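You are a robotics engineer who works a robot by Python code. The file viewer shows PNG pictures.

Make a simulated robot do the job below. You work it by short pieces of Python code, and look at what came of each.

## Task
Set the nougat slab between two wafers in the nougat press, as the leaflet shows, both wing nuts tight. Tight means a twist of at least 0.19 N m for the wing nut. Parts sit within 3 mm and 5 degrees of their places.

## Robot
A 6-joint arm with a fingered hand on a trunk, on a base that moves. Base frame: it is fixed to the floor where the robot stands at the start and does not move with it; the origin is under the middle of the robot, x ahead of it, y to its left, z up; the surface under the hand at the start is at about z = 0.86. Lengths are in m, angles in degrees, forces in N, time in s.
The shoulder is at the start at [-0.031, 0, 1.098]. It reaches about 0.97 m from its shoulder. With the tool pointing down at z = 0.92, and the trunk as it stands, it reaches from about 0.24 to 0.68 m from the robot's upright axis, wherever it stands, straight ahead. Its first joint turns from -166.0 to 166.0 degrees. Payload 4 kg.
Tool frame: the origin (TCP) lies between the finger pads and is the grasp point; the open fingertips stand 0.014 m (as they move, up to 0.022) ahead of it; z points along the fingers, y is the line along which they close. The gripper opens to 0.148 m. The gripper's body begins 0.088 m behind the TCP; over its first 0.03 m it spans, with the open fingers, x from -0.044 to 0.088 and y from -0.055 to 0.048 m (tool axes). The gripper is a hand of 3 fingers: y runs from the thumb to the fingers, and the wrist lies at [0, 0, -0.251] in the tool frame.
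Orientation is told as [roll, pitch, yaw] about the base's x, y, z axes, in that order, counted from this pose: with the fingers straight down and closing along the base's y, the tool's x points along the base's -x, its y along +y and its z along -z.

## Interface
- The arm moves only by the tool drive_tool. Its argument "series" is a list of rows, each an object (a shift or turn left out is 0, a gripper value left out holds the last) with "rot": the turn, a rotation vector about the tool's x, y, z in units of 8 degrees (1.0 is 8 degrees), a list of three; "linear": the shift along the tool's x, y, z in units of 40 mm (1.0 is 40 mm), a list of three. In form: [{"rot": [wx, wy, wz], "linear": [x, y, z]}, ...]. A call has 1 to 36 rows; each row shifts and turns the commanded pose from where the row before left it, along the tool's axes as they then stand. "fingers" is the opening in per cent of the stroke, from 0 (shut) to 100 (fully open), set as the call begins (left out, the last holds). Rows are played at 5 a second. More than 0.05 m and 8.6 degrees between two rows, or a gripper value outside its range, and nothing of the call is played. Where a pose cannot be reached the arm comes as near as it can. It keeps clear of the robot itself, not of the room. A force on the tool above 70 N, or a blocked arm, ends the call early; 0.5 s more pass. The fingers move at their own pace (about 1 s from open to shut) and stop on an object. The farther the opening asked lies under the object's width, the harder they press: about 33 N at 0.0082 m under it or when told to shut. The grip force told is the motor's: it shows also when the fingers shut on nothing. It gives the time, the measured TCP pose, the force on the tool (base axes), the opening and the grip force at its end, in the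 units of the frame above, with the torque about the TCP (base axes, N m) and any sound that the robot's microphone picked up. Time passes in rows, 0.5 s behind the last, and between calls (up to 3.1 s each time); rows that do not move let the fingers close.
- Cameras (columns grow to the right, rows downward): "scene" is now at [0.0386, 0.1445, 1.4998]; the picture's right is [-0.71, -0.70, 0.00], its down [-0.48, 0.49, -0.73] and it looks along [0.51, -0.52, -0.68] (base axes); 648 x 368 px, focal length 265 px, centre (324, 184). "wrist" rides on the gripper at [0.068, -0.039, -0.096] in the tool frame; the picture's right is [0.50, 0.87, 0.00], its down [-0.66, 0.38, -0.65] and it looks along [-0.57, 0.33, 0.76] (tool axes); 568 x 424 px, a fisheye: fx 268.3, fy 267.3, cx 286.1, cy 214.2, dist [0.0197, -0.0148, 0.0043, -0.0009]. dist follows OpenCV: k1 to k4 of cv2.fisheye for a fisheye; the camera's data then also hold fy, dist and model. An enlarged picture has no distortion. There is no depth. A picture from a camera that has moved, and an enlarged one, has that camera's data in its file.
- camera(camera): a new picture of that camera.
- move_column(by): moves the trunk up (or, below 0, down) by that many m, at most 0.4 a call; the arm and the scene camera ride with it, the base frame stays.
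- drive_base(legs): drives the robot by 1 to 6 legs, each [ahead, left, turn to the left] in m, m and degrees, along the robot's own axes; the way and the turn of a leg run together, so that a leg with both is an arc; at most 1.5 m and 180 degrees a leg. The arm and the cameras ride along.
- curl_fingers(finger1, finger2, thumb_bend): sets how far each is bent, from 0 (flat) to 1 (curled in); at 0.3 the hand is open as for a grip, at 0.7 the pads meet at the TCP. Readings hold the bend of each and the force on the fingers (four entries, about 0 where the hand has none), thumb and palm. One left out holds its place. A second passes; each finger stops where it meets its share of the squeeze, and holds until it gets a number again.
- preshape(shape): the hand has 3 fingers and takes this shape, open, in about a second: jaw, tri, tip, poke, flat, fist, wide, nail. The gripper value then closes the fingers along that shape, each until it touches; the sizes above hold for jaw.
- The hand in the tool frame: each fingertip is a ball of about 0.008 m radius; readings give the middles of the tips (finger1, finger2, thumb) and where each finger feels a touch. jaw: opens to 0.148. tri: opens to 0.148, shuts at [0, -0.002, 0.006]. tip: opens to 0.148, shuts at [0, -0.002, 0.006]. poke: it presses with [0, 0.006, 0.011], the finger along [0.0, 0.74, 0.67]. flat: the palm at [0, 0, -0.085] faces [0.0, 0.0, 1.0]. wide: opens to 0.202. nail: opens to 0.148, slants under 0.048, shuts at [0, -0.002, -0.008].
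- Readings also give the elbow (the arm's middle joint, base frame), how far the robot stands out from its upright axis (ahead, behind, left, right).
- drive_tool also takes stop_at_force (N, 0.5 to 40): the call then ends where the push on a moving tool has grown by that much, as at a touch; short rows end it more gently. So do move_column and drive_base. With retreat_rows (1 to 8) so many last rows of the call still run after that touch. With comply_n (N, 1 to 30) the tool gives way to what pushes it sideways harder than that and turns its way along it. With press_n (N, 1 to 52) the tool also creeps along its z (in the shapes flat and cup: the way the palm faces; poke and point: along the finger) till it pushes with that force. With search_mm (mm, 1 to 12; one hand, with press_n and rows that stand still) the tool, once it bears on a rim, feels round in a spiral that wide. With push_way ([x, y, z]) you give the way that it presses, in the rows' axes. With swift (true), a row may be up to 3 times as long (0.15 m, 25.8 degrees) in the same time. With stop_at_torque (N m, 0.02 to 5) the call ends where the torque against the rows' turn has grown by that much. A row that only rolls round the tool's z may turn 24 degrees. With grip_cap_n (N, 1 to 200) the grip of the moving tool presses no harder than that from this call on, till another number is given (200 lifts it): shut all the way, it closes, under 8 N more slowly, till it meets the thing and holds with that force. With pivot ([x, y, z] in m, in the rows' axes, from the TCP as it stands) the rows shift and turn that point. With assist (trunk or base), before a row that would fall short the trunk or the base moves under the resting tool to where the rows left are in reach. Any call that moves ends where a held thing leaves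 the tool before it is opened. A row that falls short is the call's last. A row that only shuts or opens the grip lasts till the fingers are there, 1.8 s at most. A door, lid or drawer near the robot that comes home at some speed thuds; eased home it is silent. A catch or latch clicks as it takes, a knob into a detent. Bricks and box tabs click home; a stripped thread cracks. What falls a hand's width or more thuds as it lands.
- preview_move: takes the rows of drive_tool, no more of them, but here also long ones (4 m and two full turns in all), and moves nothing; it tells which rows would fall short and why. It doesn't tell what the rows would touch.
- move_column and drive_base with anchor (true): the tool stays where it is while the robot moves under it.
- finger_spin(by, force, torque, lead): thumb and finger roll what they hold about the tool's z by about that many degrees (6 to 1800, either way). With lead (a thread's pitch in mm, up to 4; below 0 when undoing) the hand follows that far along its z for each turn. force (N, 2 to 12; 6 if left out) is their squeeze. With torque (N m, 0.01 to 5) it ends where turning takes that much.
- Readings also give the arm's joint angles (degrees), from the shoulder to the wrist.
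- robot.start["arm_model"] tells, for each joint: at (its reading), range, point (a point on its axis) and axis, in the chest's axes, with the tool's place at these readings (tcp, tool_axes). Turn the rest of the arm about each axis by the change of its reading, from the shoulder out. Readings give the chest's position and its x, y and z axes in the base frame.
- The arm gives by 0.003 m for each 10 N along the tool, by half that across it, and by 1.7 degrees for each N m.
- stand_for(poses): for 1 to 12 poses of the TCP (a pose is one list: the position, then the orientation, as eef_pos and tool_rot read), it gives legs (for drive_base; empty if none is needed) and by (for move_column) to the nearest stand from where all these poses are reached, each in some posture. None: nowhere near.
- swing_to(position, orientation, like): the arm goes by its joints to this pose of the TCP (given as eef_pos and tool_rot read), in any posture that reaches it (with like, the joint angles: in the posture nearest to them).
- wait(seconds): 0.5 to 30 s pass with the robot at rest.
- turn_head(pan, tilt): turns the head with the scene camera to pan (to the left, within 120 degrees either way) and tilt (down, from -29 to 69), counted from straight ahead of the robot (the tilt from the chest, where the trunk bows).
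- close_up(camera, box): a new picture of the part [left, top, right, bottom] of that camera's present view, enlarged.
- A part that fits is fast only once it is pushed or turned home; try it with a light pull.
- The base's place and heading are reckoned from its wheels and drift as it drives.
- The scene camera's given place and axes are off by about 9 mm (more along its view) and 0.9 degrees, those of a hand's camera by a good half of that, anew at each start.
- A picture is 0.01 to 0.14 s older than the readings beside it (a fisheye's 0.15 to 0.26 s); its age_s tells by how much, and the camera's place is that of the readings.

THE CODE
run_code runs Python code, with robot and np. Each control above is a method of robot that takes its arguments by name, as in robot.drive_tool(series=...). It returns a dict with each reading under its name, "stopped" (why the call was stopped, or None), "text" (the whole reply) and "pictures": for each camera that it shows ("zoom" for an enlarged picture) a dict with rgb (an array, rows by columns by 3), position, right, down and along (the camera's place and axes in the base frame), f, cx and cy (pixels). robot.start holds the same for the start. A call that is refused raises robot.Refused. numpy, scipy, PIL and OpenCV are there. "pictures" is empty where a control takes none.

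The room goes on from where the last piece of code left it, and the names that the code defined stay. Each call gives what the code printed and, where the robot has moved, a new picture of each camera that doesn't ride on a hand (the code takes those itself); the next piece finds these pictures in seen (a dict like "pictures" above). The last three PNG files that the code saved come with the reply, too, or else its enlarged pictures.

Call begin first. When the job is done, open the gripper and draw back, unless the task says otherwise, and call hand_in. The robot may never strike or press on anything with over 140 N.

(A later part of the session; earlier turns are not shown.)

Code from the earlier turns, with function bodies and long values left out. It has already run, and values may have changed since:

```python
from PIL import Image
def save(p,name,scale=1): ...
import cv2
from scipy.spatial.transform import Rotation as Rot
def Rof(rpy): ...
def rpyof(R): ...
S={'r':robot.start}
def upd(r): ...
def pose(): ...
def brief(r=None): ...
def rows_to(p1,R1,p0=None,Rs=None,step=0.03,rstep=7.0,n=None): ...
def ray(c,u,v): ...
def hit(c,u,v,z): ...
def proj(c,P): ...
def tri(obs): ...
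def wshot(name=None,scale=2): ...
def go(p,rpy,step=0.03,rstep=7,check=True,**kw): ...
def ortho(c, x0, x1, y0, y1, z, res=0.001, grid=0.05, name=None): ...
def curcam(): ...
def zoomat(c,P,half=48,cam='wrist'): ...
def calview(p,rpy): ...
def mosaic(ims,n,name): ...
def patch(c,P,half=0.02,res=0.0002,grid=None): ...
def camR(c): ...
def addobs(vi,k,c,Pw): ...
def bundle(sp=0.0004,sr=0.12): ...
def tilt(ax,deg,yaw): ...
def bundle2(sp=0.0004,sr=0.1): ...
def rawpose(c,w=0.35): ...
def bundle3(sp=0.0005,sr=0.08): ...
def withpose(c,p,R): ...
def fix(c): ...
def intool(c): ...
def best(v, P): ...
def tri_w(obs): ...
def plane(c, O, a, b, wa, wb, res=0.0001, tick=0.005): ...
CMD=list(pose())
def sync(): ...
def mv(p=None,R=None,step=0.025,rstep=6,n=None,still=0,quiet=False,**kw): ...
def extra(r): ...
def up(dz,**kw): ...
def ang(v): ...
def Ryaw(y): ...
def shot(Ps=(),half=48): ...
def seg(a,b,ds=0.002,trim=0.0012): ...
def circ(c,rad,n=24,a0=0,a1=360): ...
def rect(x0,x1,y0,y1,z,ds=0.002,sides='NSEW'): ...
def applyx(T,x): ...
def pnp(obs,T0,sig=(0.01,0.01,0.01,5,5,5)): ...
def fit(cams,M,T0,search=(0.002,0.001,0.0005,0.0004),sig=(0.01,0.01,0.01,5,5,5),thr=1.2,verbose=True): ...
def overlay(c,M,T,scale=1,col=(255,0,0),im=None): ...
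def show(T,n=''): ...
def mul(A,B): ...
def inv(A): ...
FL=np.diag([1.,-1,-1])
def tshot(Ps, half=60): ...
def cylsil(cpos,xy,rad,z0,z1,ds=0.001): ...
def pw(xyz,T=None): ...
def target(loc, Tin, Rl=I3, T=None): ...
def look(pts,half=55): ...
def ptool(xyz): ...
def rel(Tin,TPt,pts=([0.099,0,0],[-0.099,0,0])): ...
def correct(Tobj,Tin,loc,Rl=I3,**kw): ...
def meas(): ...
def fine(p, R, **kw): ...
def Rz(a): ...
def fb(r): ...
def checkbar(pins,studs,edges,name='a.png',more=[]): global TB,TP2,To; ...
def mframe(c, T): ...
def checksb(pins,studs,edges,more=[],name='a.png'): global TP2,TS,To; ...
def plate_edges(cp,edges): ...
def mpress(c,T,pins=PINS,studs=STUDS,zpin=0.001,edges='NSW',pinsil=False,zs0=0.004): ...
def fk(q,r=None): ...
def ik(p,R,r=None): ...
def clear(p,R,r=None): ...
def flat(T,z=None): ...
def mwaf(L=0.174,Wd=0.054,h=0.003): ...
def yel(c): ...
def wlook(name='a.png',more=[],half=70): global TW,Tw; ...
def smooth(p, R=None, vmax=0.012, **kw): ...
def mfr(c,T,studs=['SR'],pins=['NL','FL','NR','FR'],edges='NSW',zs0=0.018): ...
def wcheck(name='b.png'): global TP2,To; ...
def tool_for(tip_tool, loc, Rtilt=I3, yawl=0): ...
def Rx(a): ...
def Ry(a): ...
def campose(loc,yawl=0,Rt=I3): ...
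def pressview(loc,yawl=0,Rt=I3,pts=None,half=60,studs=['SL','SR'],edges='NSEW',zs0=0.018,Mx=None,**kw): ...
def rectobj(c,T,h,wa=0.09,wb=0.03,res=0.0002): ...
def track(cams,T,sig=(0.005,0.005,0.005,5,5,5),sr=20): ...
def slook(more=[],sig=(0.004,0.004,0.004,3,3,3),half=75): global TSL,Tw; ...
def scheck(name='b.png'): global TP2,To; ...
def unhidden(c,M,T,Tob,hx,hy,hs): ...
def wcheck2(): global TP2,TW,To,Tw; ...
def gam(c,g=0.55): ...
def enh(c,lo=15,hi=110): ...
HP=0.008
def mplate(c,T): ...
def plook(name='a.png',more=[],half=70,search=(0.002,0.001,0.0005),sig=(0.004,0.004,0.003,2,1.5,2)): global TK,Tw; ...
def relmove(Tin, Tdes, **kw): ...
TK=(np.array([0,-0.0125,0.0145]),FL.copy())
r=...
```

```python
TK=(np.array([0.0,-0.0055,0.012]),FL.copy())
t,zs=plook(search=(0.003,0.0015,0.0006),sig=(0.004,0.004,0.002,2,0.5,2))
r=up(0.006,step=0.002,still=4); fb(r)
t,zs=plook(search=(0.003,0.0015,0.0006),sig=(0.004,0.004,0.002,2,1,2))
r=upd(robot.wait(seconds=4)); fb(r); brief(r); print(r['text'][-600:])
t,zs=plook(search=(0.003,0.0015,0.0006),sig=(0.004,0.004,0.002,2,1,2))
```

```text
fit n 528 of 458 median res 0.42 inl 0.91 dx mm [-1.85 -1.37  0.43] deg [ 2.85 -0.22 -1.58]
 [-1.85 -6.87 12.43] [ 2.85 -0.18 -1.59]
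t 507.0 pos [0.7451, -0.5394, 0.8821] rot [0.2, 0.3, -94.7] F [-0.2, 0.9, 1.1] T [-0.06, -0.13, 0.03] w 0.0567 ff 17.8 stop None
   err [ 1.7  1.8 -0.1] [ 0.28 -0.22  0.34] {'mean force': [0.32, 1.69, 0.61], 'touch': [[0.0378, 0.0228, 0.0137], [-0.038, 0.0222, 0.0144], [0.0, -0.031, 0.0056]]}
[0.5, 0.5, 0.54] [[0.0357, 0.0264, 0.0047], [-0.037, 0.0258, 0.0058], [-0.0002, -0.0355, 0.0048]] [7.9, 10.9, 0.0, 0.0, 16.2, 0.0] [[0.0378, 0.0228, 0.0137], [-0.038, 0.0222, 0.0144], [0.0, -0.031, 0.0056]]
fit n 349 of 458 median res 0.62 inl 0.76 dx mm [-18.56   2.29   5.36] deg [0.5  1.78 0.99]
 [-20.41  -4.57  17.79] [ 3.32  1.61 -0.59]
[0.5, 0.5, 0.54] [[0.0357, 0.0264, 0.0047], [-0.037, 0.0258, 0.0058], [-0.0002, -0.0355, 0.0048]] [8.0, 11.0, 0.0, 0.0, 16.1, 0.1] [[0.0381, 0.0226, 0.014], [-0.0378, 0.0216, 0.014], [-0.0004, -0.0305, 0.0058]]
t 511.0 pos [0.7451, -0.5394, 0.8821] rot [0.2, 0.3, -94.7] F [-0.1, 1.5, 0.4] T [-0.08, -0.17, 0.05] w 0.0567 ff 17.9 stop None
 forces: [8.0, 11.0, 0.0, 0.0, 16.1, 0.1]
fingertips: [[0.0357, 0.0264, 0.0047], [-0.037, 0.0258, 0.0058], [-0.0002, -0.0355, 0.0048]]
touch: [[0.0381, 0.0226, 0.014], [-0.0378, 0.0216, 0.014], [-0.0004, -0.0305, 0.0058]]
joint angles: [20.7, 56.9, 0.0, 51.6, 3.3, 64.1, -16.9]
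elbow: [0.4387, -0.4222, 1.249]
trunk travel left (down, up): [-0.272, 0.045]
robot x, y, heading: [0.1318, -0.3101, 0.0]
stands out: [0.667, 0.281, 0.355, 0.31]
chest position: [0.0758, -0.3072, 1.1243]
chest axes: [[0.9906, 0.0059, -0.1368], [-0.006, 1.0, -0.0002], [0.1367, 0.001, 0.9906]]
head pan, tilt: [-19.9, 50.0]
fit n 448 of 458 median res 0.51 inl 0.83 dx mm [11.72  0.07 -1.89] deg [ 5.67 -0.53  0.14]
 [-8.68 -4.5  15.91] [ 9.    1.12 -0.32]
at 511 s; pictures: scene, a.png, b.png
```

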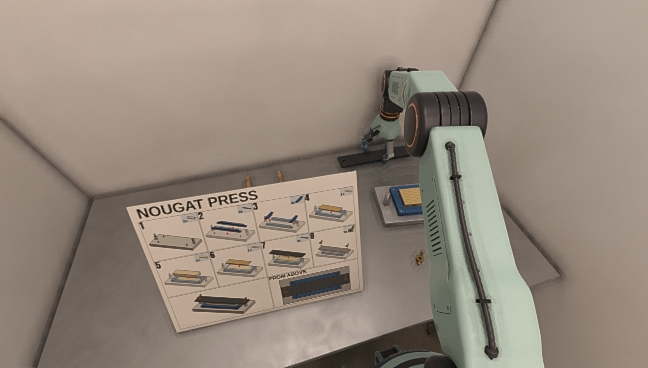

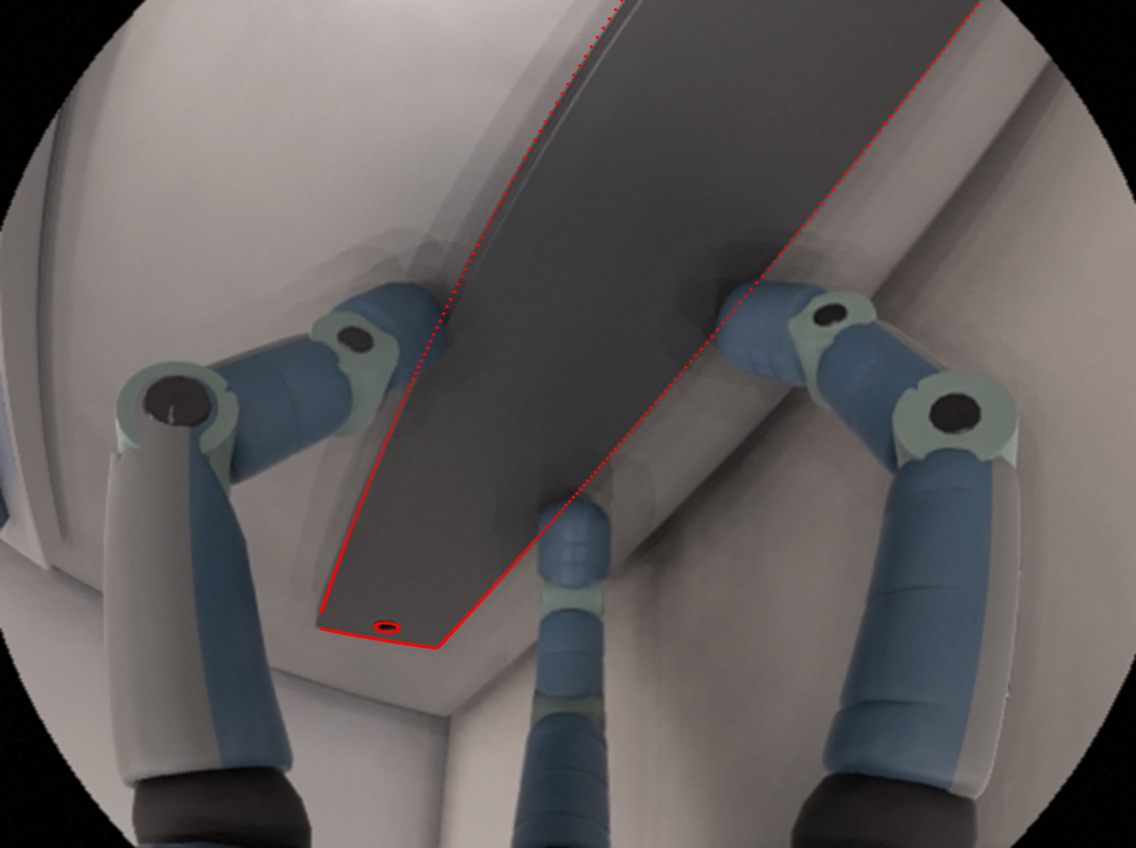

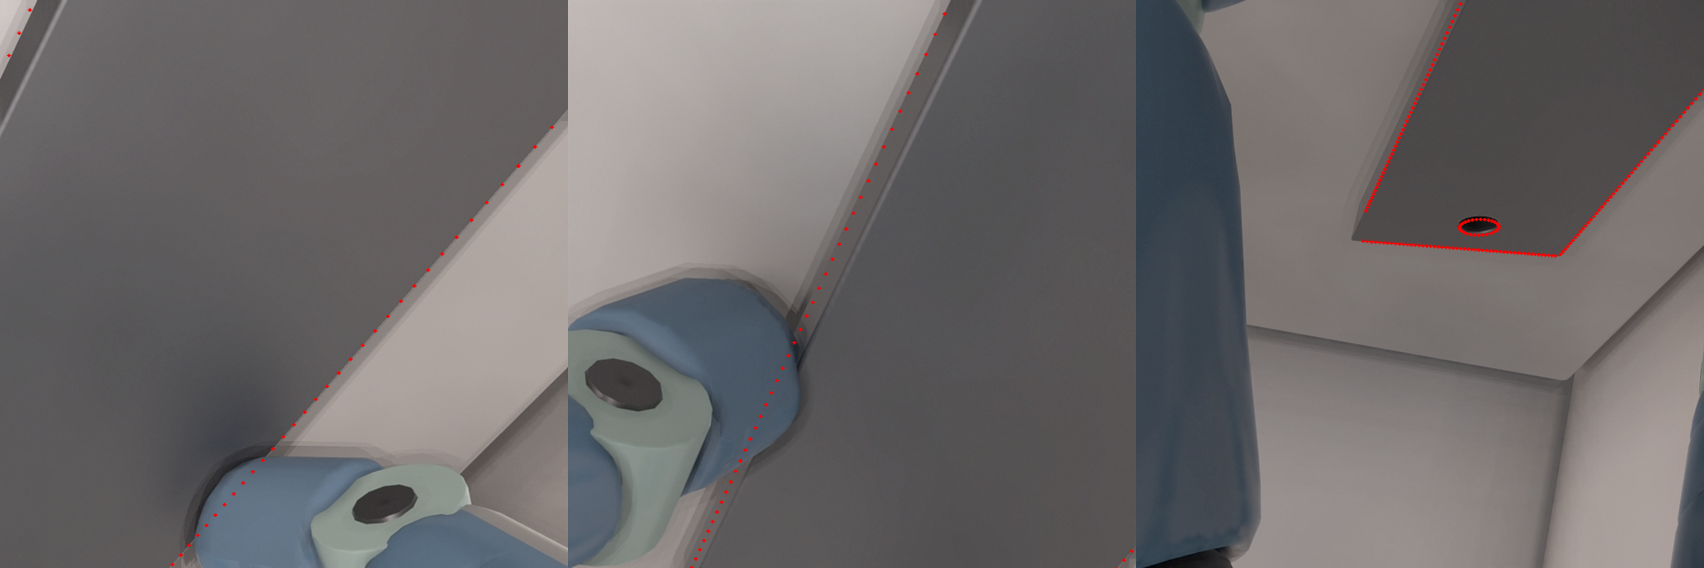

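```python
r=up(-0.004,step=0.001,still=3); fb(r)
r=mv(CMD[0]+[-0.035,0.003,0],step=0.003,still=3); fb(r)
r=up(-0.002,step=0.001,still=3); fb(r)
t,zs,Tw=look([[0.0,-0.035,0.006],[0.036,0.025,0.006],[-0.036,0.025,0.006],[-0.13,0,0.006]],40)
mosaic([gam(z,0.7)['rgb'] for z in zs]+[t['rgb']],3,'b.png')
```

```text
t 512.7 pos [0.7451, -0.5393, 0.8818] rot [0.4, 0.2, -94.7] F [-0.9, 1.3, 7.5] T [-0.12, -0.24, 0.02] w 0.0567 ff 17.8 stop None
   err [1.7 1.9 3.6] [ 0.17 -0.42  0.34] {'mean force': [-0.94, 0.76, 7.62], 'touch': [[0.0383, 0.0231, 0.0142], [-0.0377, 0.022, 0.0135], [0.0004, -0.0314, 0.0056]]}
[0.5, 0.5, 0.54] [[0.0357, 0.0264, 0.0047], [-0.0367, 0.0243, 0.006], [-0.0002, -0.0355, 0.0048]] [8.0, 10.9, 0.0, 0.0, 17.3, 0.0] [[0.0383, 0.0231, 0.0142], [-0.0377, 0.022, 0.0135], [0.0004, -0.0314, 0.0056]]
RESYNC
t 515.6 pos [0.7144, -0.5381, 0.8828] rot [-0.7, 0.2, -95.0] F [-0.1, 1.3, 4.7] T [-0.01, 0.26, 0.01] w 0.0647 ff 2.3 stop stopped in row 13: the held thing left the tool; the commanded pose is now the measured one
   err [6.  0.1 4.6] [0.26 0.68 0.04] {'touch': [None, None, [0.0003, -0.0554, 0.0138]], 'stopped in row 13': 'the held thing left the tool; the commanded pose is now the measured one'}
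[0.54, 0.53, 0.48] [[0.0353, 0.0164, 0.0047], [-0.0357, 0.0154, 0.0055], [0.0002, -0.0554, 0.0075]] [0.1, 0.1, 0.0, 0.0, 4.7, 0.1] [None, None, [0.0003, -0.0554, 0.0138]]
t 516.9 pos [0.7155, -0.5377, 0.8842] rot [-1.1, 0.1, -94.9] F [3.9, -0.7, 10.7] T [0.07, 0.55, 0.0] w 0.0658 ff 5.4 stop None
   err [1.1 0.4 3.4] [-0.07  0.41  0.1 ] {'mean force': [2.78, -0.11, 10.62], 'touch': [None, None, [0.0005, -0.0566, 0.0147]]}
[0.54, 0.53, 0.51] [[0.0353, 0.0164, 0.0047], [-0.0357, 0.0154, 0.0055], [-0.0004, -0.0569, 0.0101]] [0.0, 0.1, 0.0, 0.0, 10.7, 0.0] [None, None, [0.0005, -0.0566, 0.0147]]
at 517 s; pictures: scene, b.png
```

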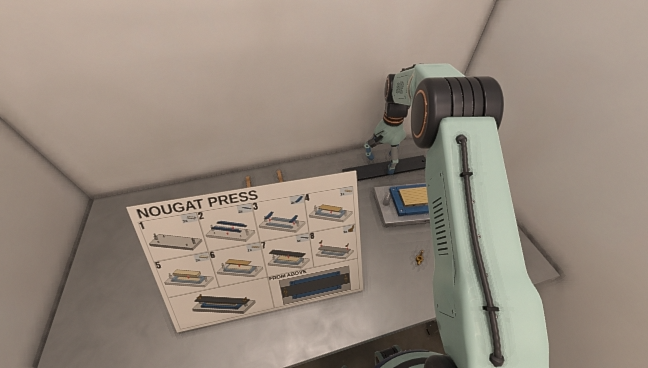

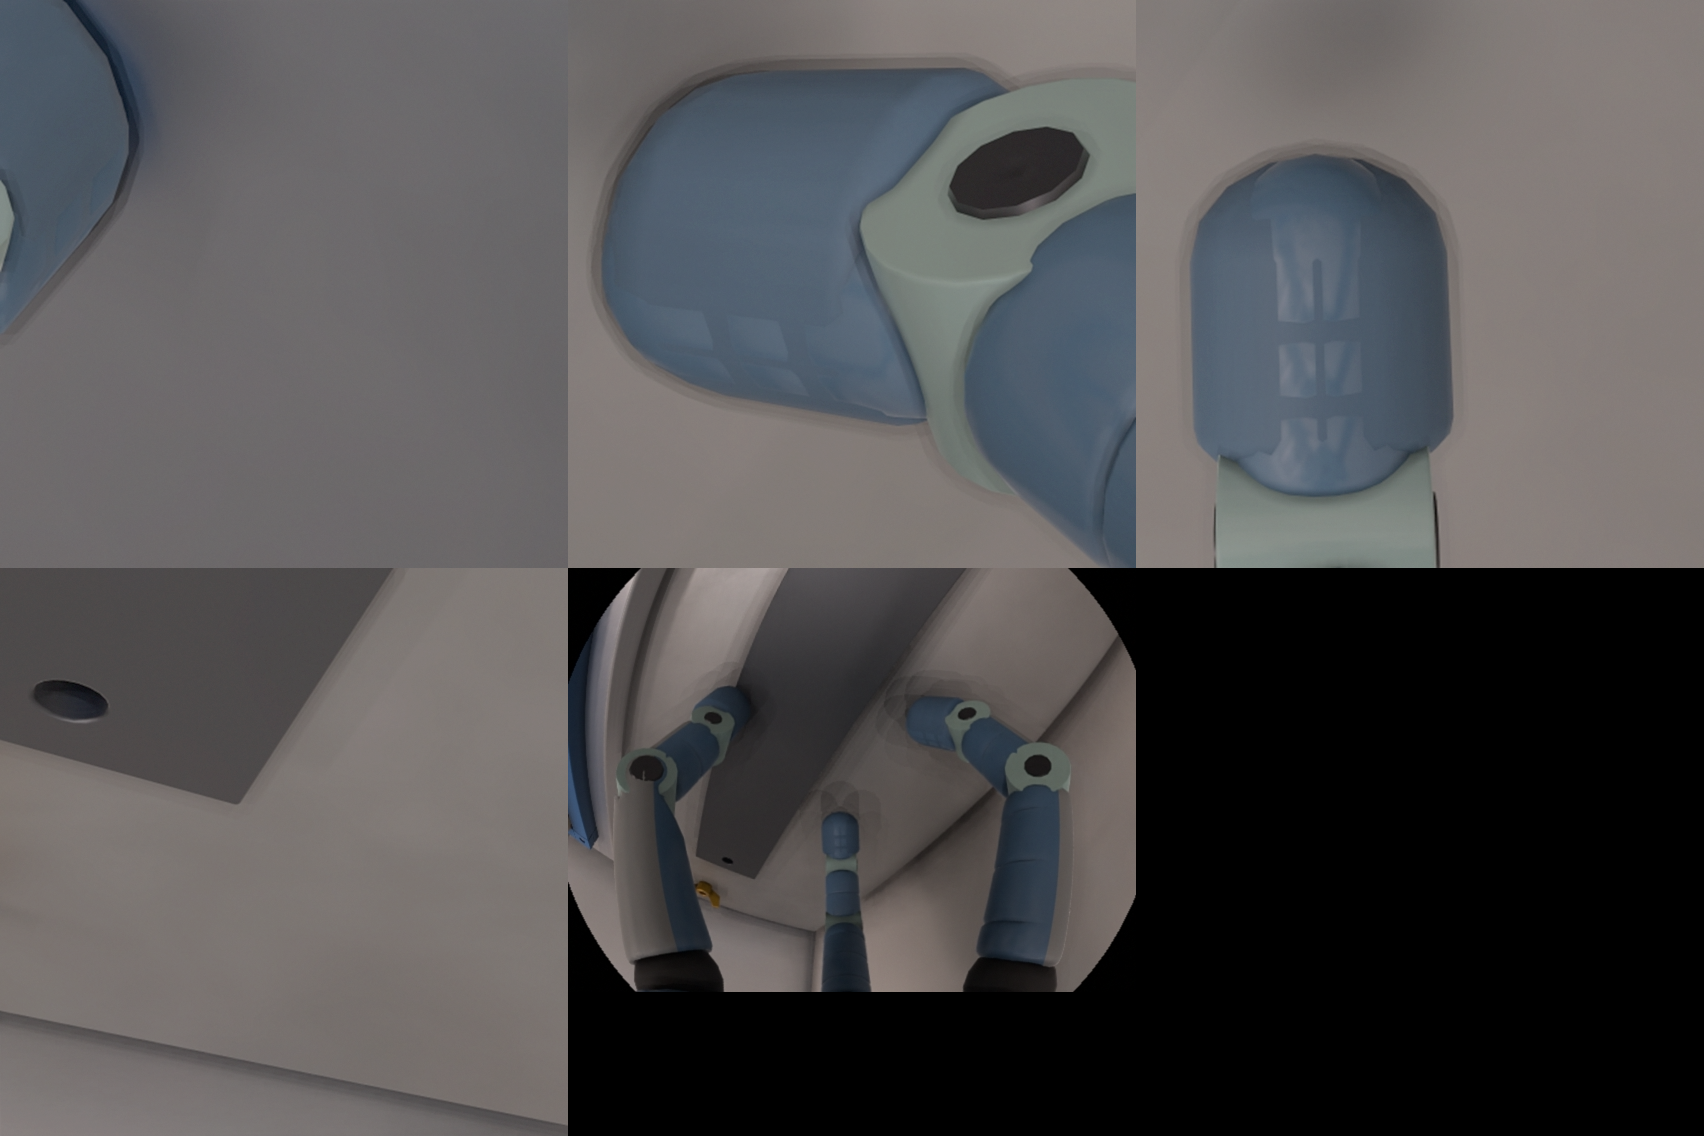

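```python
r=up(0.012,step=0.004,still=1)
mv([0.69,-0.46,1.0],[0,0,-94.5],still=3)
f1,z1=shot([[0.69,-0.40,0.87],[0.68,-0.54,0.87],[0.67,-0.68,0.87]],55)
a=ortho(f1,0.56,0.82,-0.80,-0.36,0.869,res=0.0004,grid=0.02,name='a.png')
Image.fromarray(cv2.resize(f1['rgb'],None,fx=2,fy=2)).save('b.png')
```

```text
t 518.0 pos [0.7167, -0.5368, 0.8913] rot [-0.5, 0.3, -94.8] F [0.0, -0.9, -0.3] T [0.02, 0.01, 0.01] w 0.0707 ff 0.1 stop None
   err [ 2.3  1.3 -1.5] [ 0.08 -0.21  0.2 ] {}
t 519.9 pos [0.6906, -0.4604, 0.9992] rot [0.2, -0.1, -94.4] F [-1.1, 0.3, 0.1] T [-0.03, 0.0, -0.01] w 0.0711 ff 0.1 stop None
   err [ 0.6 -0.4 -0.8] [-0.12 -0.19  0.1 ] {'mean force': [-0.24, 0.14, 0.03]}
at 520 s; pictures: scene, a.png, b.png
```

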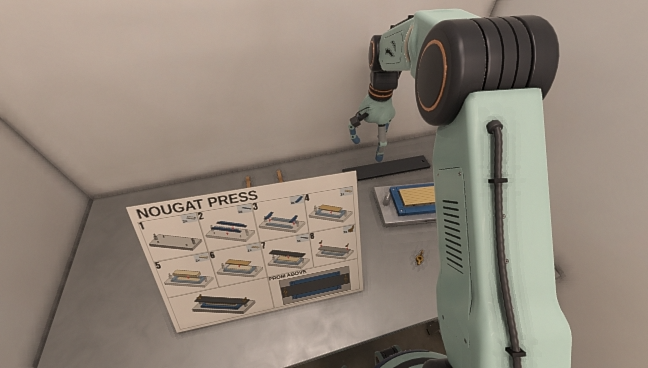

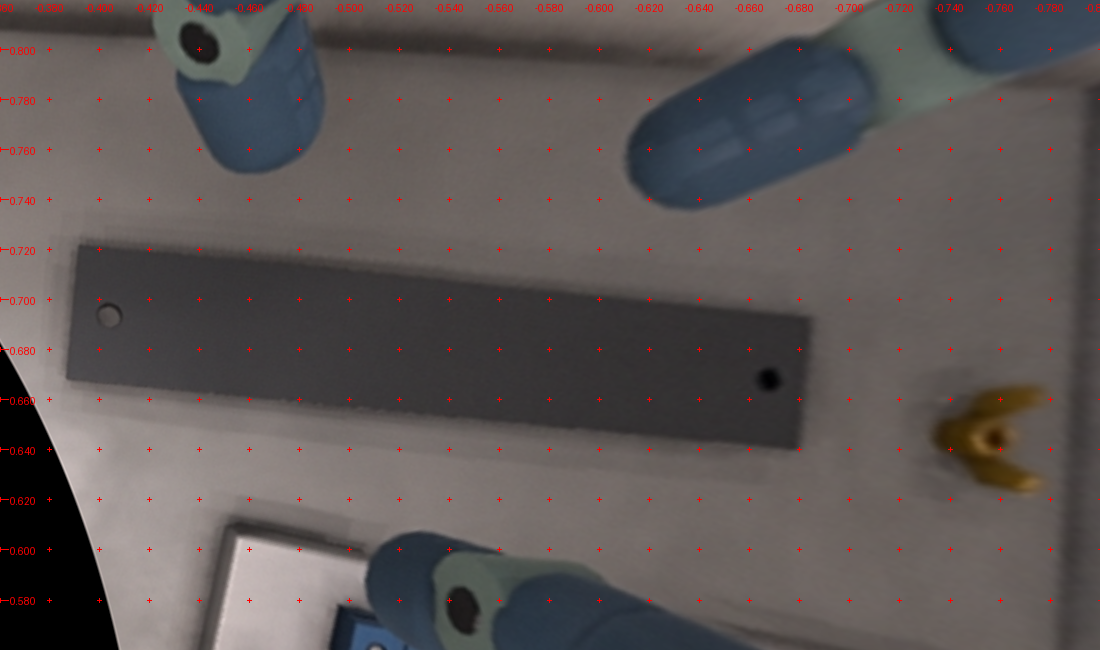

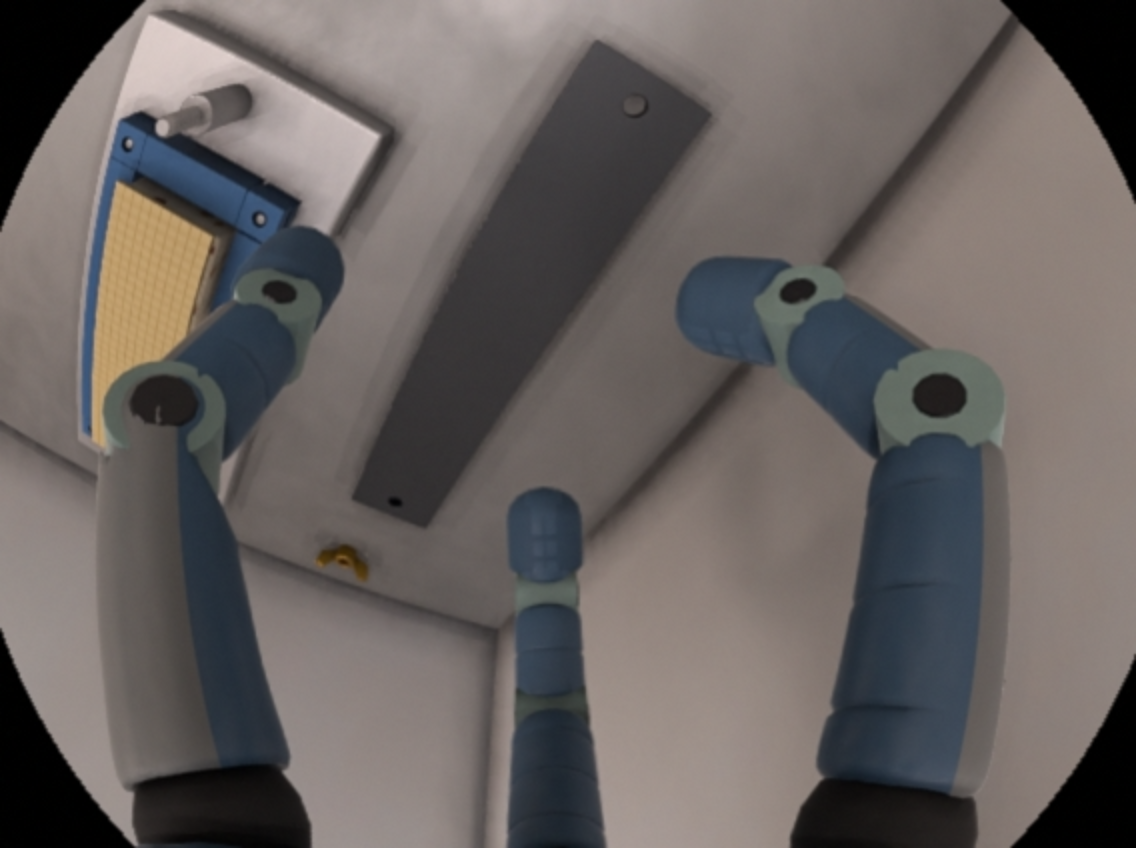

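```python
hl=np.array([0.6938,-0.404,0.869]); hr=np.array([0.6682,-0.668,0.869]); ex=hl-hr
TD=(np.r_[((hl+hr)/2)[:2],0.8612],Rz(np.degrees(np.arctan2(ex[1],ex[0]))))
M=mplate(f1,TD)
TD=fit([gam(z) for z in z1 if z],M,TD,search=(0.0015,0.0008,0.0004),sig=(0.003,0.003,0.0002,0.05,0.05,1)); show(TD)
TD=(np.r_[TD[0][:2],0.8612],Rz(np.degrees(np.arctan2(TD[1][1,0],TD[1][0,0]))))
def KDof(a=6,off=0.010,h=0.009):
    a=np.radians(a); R=np.array([[0,np.cos(a),-np.sin(a)],[1,0,0],[0,-np.sin(a),-np.cos(a)]]).T
    return (np.array([0,0.020,0.006])-R@[-off,0,h],R)
KD=KDof(); print(np.linalg.det(KD[1]),KD[0])
r=upd(robot.curl_fingers(finger1=0.50,finger2=0.50,thumb_bend=0.38)); fb(r)
Tg=mul(TD,inv(KD)); print(Tg[0],rpyof(Tg[1])); print(clear(*Tg))
mv([Tg[0][0],Tg[0][1],1.0],Tg[1],still=0)
mv(Tg[0]+[0,0,0.03],Tg[1],step=0.015,still=3)
def kshow(T): 
    D=KD[1].T@T[1]; print('plate vs wanted (plate axes): mm',(KD[1].T@(T[0]-KD[0])*1000).round(2),'deg',Rot.from_matrix(D).as_rotvec(degrees=True).round(2))
def plook(name='a.png',more=[],half=60,search=(0.002,0.001,0.0005),sig=(0.004,0.004,0.003,1.5,1.5,2)):
    global TK,Tw
    t,zs,Tw=look([pw(q,TK) for q in [[0.125,0,HP],[0.03,0.0,HP],[-0.04,0.0,HP],[-0.125,0.005,HP]]]+more,half)
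    M=mplate(t,TK)
    TK=fit([gam(c) for c in zs[:4]+[t]],M,TK,search=search,sig=sig,thr=3); kshow(TK)
    Image.fromarray(overlay(gam(t,0.8),M,TK,2)).save(name); mosaic([overlay(gam(z,0.7),M,TK) for z in zs],3,'b.png'); return t,zs
TK=mul(inv(pose()),TD); t,zs=plook()
```

```text
fit n 439 of 458 median res 0.5 inl 0.98 dx mm [0.91 1.18 1.52] deg [-0.09  0.02  0.05]
 [ 681.91 -534.82  862.72] [1.000e-02 1.000e-01 8.451e+01]
1.0 [0.         0.03088598 0.01390541]
[0.5, 0.5, 0.4] [[0.0388, 0.0216, 0.0054], [-0.0389, 0.0232, 0.0065], [-0.0003, -0.0684, 0.006]] [0.0, 0.0, 0.1, 0.0, 0.1, 0.0] None
[ 0.67910476 -0.56395038  0.8782577 ] [-6.00000000e+00  1.27222187e-14 -5.49345612e+00]
{'q': array([  22.,   47.,    0.,   74.,   -4.,   51., -104.]), 'cost': np.float64(0.0), 'fore': np.float64(0.204), 'upper': np.float64(0.216), 'hand': np.float64(0.295), 'elbow': array([ 0.41 , -0.418,  1.309])}
t 524.2 pos [0.6798, -0.5648, 0.9976] rot [-6.2, -0.2, -5.3] F [0.3, 0.8, 0.8] T [-0.01, -0.02, -0.04] w 0.0835 ff 0.1 stop None
   err [ 0.7 -0.8 -2.4] [-0.22 -0.18  0.19] {}
t 526.3 pos [0.6804, -0.5633, 0.9062] rot [-6.2, -0.1, -5.5] F [-0.5, -0.4, 0.6] T [0.0, 0.0, 0.01] w 0.0835 ff 0.1 stop None
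   err [ 1.3  0.7 -2.1] [-0.21 -0.08 -0.01] {'mean force': [0.4, 0.03, -0.1]}
fit n 551 of 458 median res 0.38 inl 0.91 dx mm [ 1.11  1.31 -3.19] deg [-0.09 -0.12  0.05]
plate vs wanted (plate axes): mm [  1.02   2.42 -24.8 ] deg [-0.02 -0.29 -0.03]
at 526 s; pictures: scene, a.png, b.png
```

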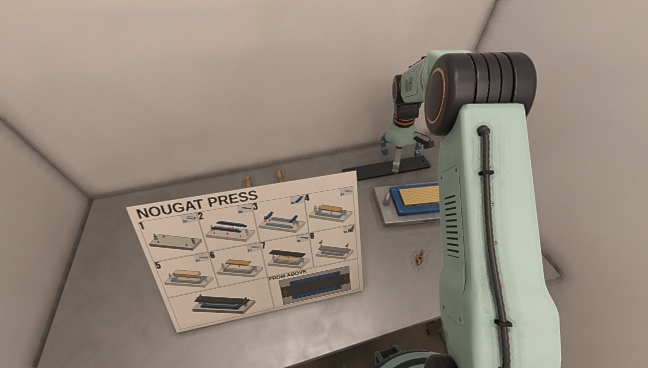

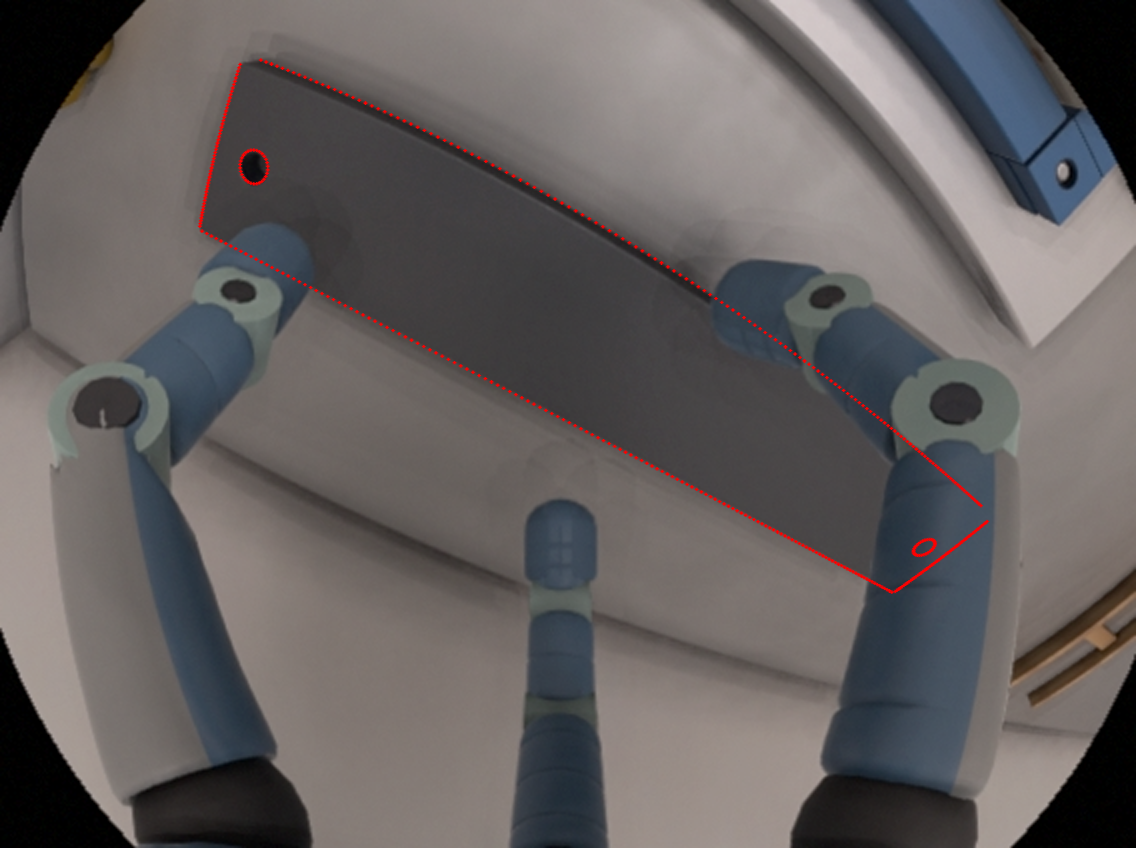

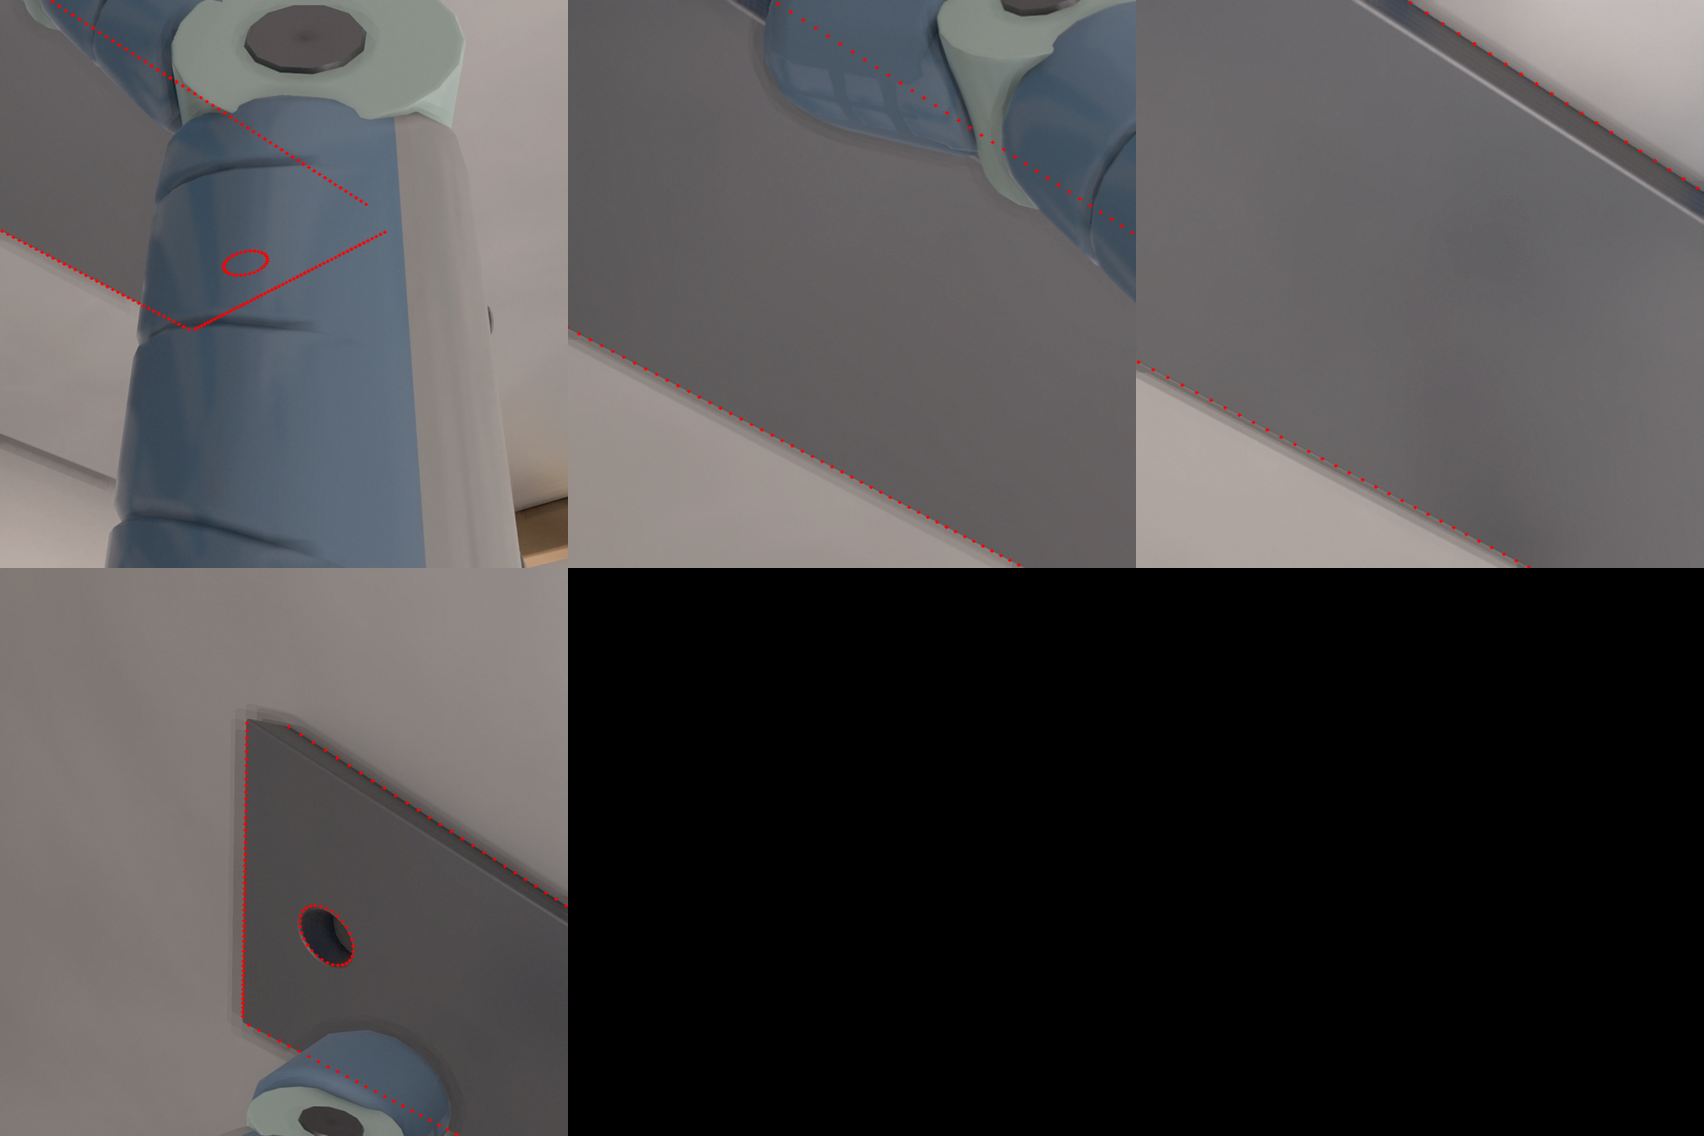

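```python
_mplate=mplate
def mplate(c,T):
    M=_mplate(c,T); return M[(M[:,0]<0.11)&~((M[:,1]>0.02)&(M[:,0]>-0.03))]
TK=mul(inv(pose()),TD); t,zs=plook(sig=(0.004,0.004,0.0001,0.05,0.05,2))
lv=lambda T:(T[0],KD[1]@Rz(Rot.from_matrix(KD[1].T@T[1]).as_rotvec(degrees=True)[2]))
Tdes=(KD[0]-0.004*KD[1][:,2],KD[1])
relmove(lv(TK),Tdes,step=0.006,still=3)
TK=mul(inv(pose()),TD); t,zs=plook(sig=(0.004,0.004,0.0001,0.05,0.05,2)); fb(S['r'])
```

```text
fit n 463 of 269 median res 0.86 inl 0.81 dx mm [-0.27  0.69 -0.92] deg [ 0.32 -0.1   0.47]
plate vs wanted (plate axes): mm [  0.17   1.04 -27.  ] deg [-0.05  0.12 -0.45]
t 527.8 pos [0.6798, -0.5647, 0.8839] rot [-6.2, 0.0, -5.9] F [0.2, -0.8, 0.8] T [-0.05, -0.01, 0.01] w 0.0835 ff 0.1 stop None
   err [ 1.9 -1.  -1.4] [-0.2   0.02  0.05] {'mean force': [0.25, 0.15, -0.25]}
fit n 467 of 269 median res 0.45 inl 0.94 dx mm [ 0.44 -0.01 -0.73] deg [ 0.13 -0.08  0.17]
plate vs wanted (plate axes): mm [ 0.82  1.41 -4.81] deg [-0.1  -0.07  0.24]
[0.5, 0.5, 0.4] [[0.0388, 0.0216, 0.0054], [-0.0389, 0.0232, 0.0065], [-0.0003, -0.0684, 0.006]] [0.0, 0.0, 0.0, 0.0, 0.0, 0.0] None
at 528 s; pictures: scene, a.png, b.png
```

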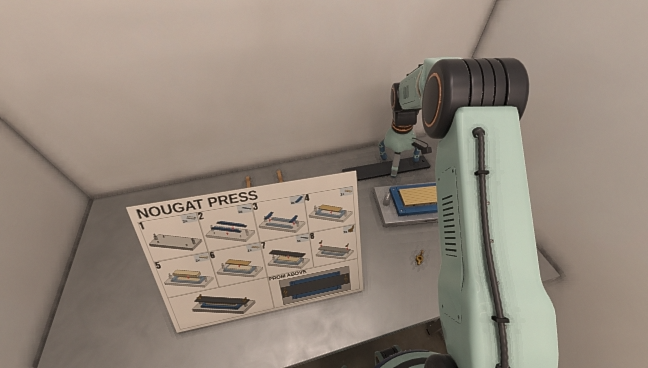

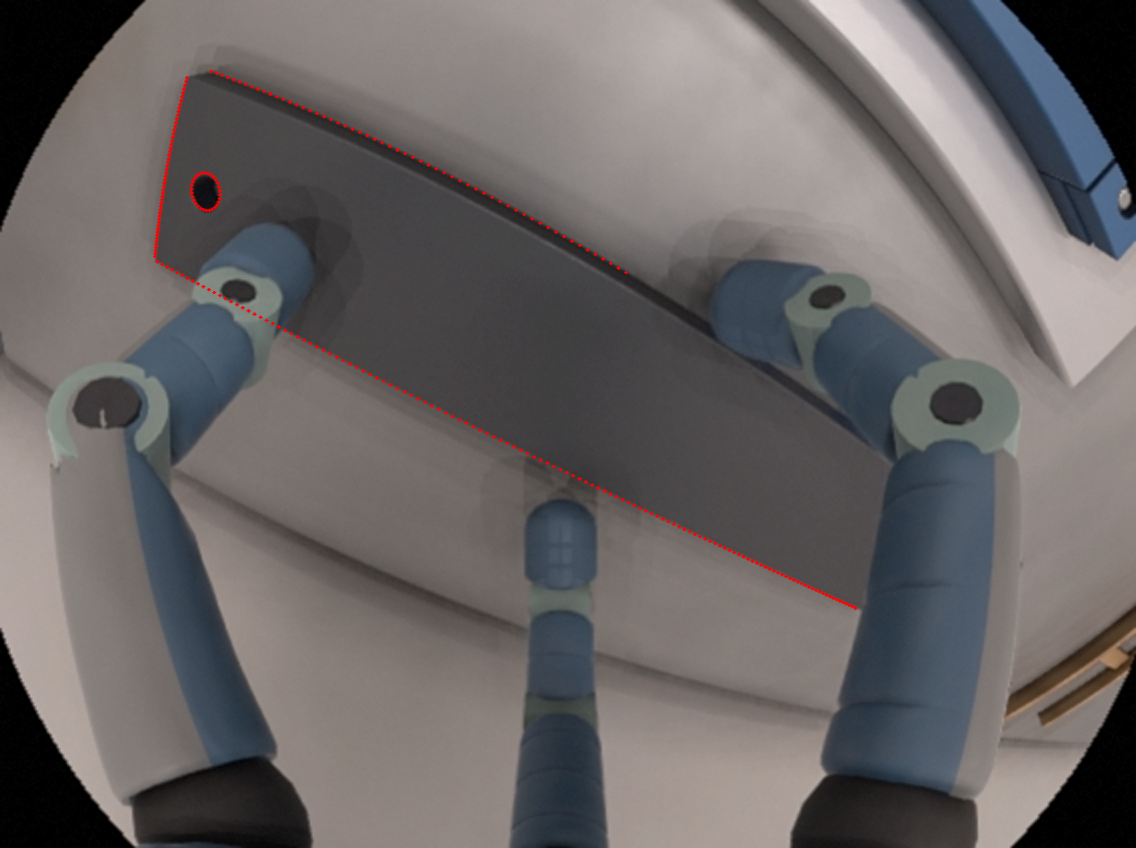

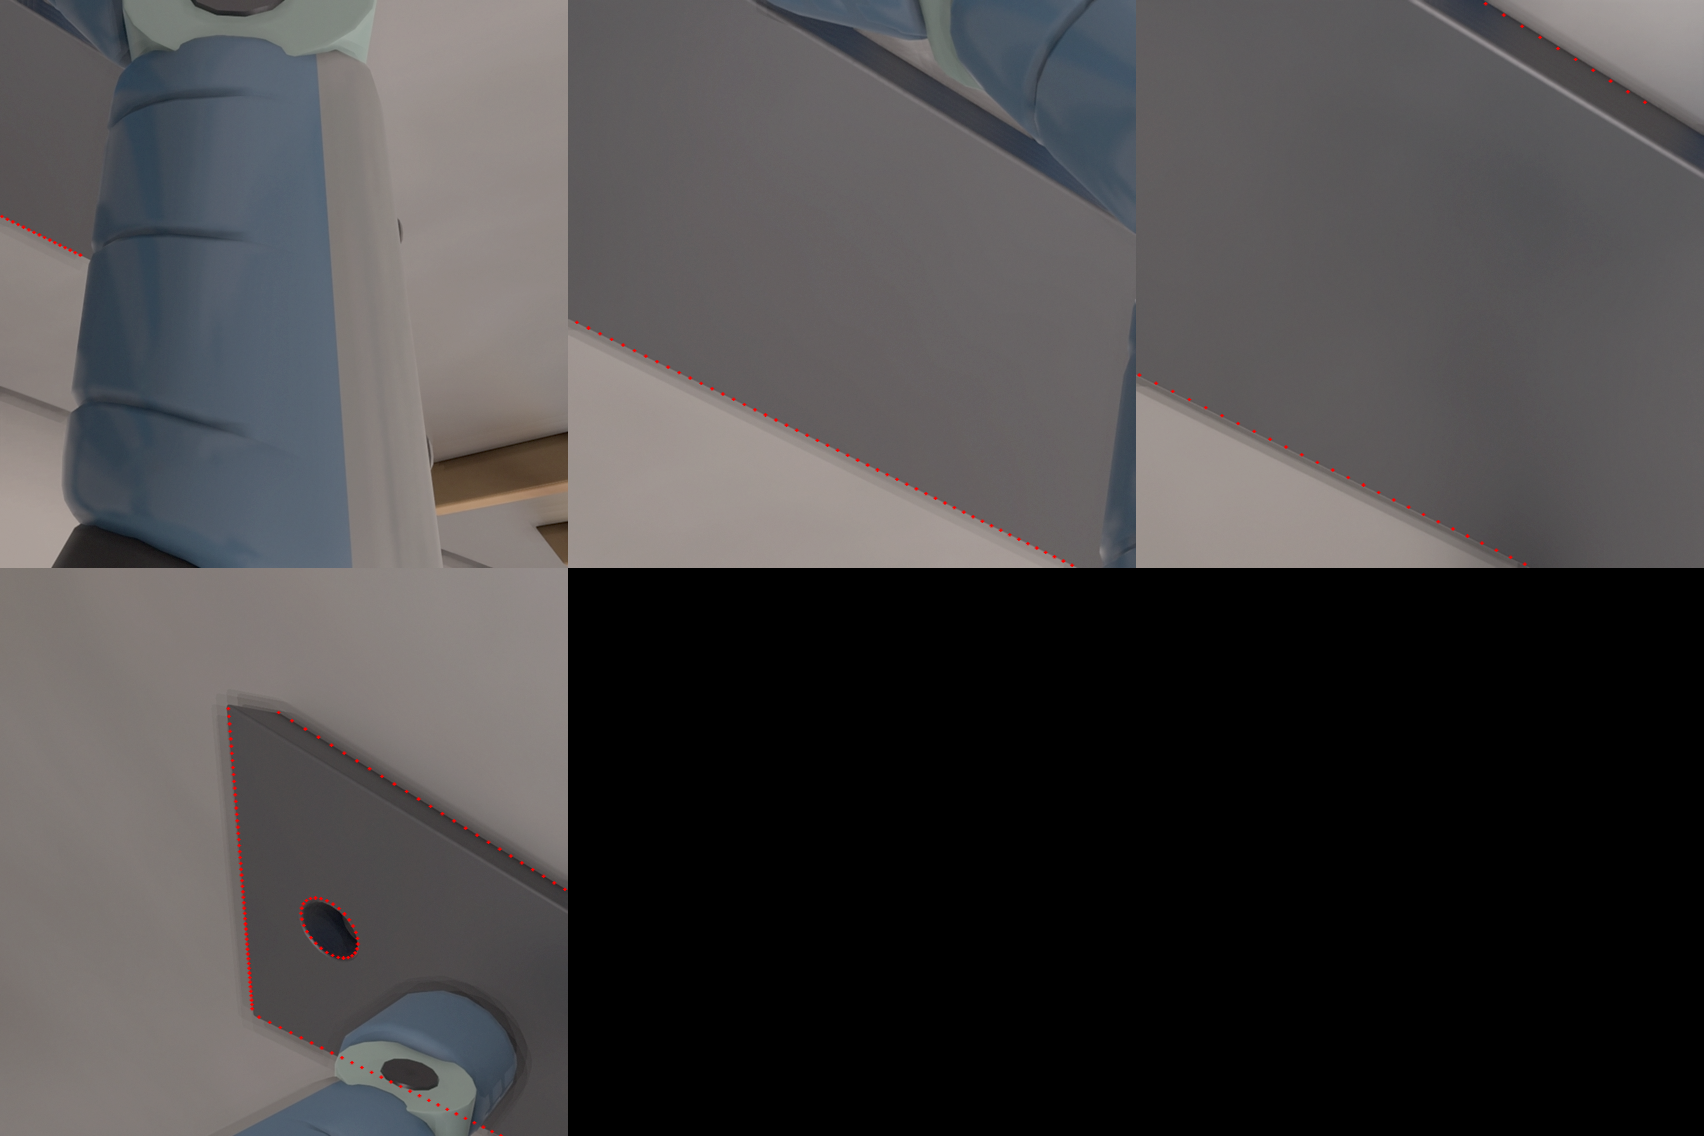

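```python
relmove(lv(TK),(KD[0]-0.003*KD[1][:,2],KD[1]),step=0.002,still=2)
r=upd(robot.curl_fingers(finger1=0.52,finger2=0.52)); fb(r)
for k in range(8):
    r=up(-0.0008,still=3,quiet=True); print(r['eef_pos'],r['mean force'],r['finger forces'],r.get('touch'))
    if r['mean force'][2]>1.2: break
TK=mul(inv(pose()),TD); t,zs=plook(sig=(0.004,0.004,0.0001,0.05,0.05,2)); fb(S['r'])
```

```text
t 528.7 pos [0.6789, -0.5629, 0.8824] rot [-6.2, 0.0, -5.9] F [0.5, -0.2, 0.1] T [0.02, -0.01, -0.01] w 0.0835 ff 0.0 stop None
   err [ 2.2 -0.2 -1.1] [-0.2   0.02 -0.19] {'mean force': [0.05, -0.01, -0.27]}
[0.52, 0.52, 0.4] [[0.036, 0.0214, 0.0057], [-0.0361, 0.0214, 0.0063], [-0.0003, -0.0684, 0.006]] [0.0, 0.0, 0.0, 0.0, 0.1, 0.1] None
[0.6784, -0.5616, 0.8811] [0.07, 0.12, -0.19] [0.0, 0.0, 0.1, 0.0, 0.1, 0.0] None
[0.6785, -0.5621, 0.8806] [-0.2, 0.31, 0.03] [0.0, 0.0, 0.1, 0.0, 0.0, 0.1] None
[0.6785, -0.5617, 0.8791] [0.2, 0.12, 0.46] [0.1, 0.0, 0.0, 0.0, 0.0, 0.0] None
[0.6781, -0.5636, 0.8782] [-0.07, 0.26, 0.36] [0.0, 0.0, 0.1, 0.1, 0.1, 0.0] None
[0.678, -0.563, 0.8789] [0.04, 0.46, -0.02] [0.0, 0.0, 0.0, 0.0, 0.0, 0.0] None
[0.6777, -0.5627, 0.8791] [-0.26, 0.2, 1.77] [1.7, 1.2, 0.0, 0.0, 0.0, 0.0] [[0.0329, 0.0254, 0.0164], [-0.0317, 0.023, 0.0142], None]
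fit n 449 of 269 median res 0.82 inl 0.8 dx mm [-0.06 -0.11 -0.98] deg [ 0.33 -0.11  0.55]
plate vs wanted (plate axes): mm [-1.11 -1.38  0.14] deg [-0.16  0.33 -0.13]
[0.52, 0.52, 0.4] [[0.0343, 0.0195, 0.0075], [-0.0346, 0.02, 0.0067], [-0.0003, -0.0684, 0.006]] [1.7, 1.2, 0.0, 0.0, 0.0, 0.0] [[0.0329, 0.0254, 0.0164], [-0.0317, 0.023, 0.0142], None]
at 535 s; pictures: scene, a.png, b.png
```

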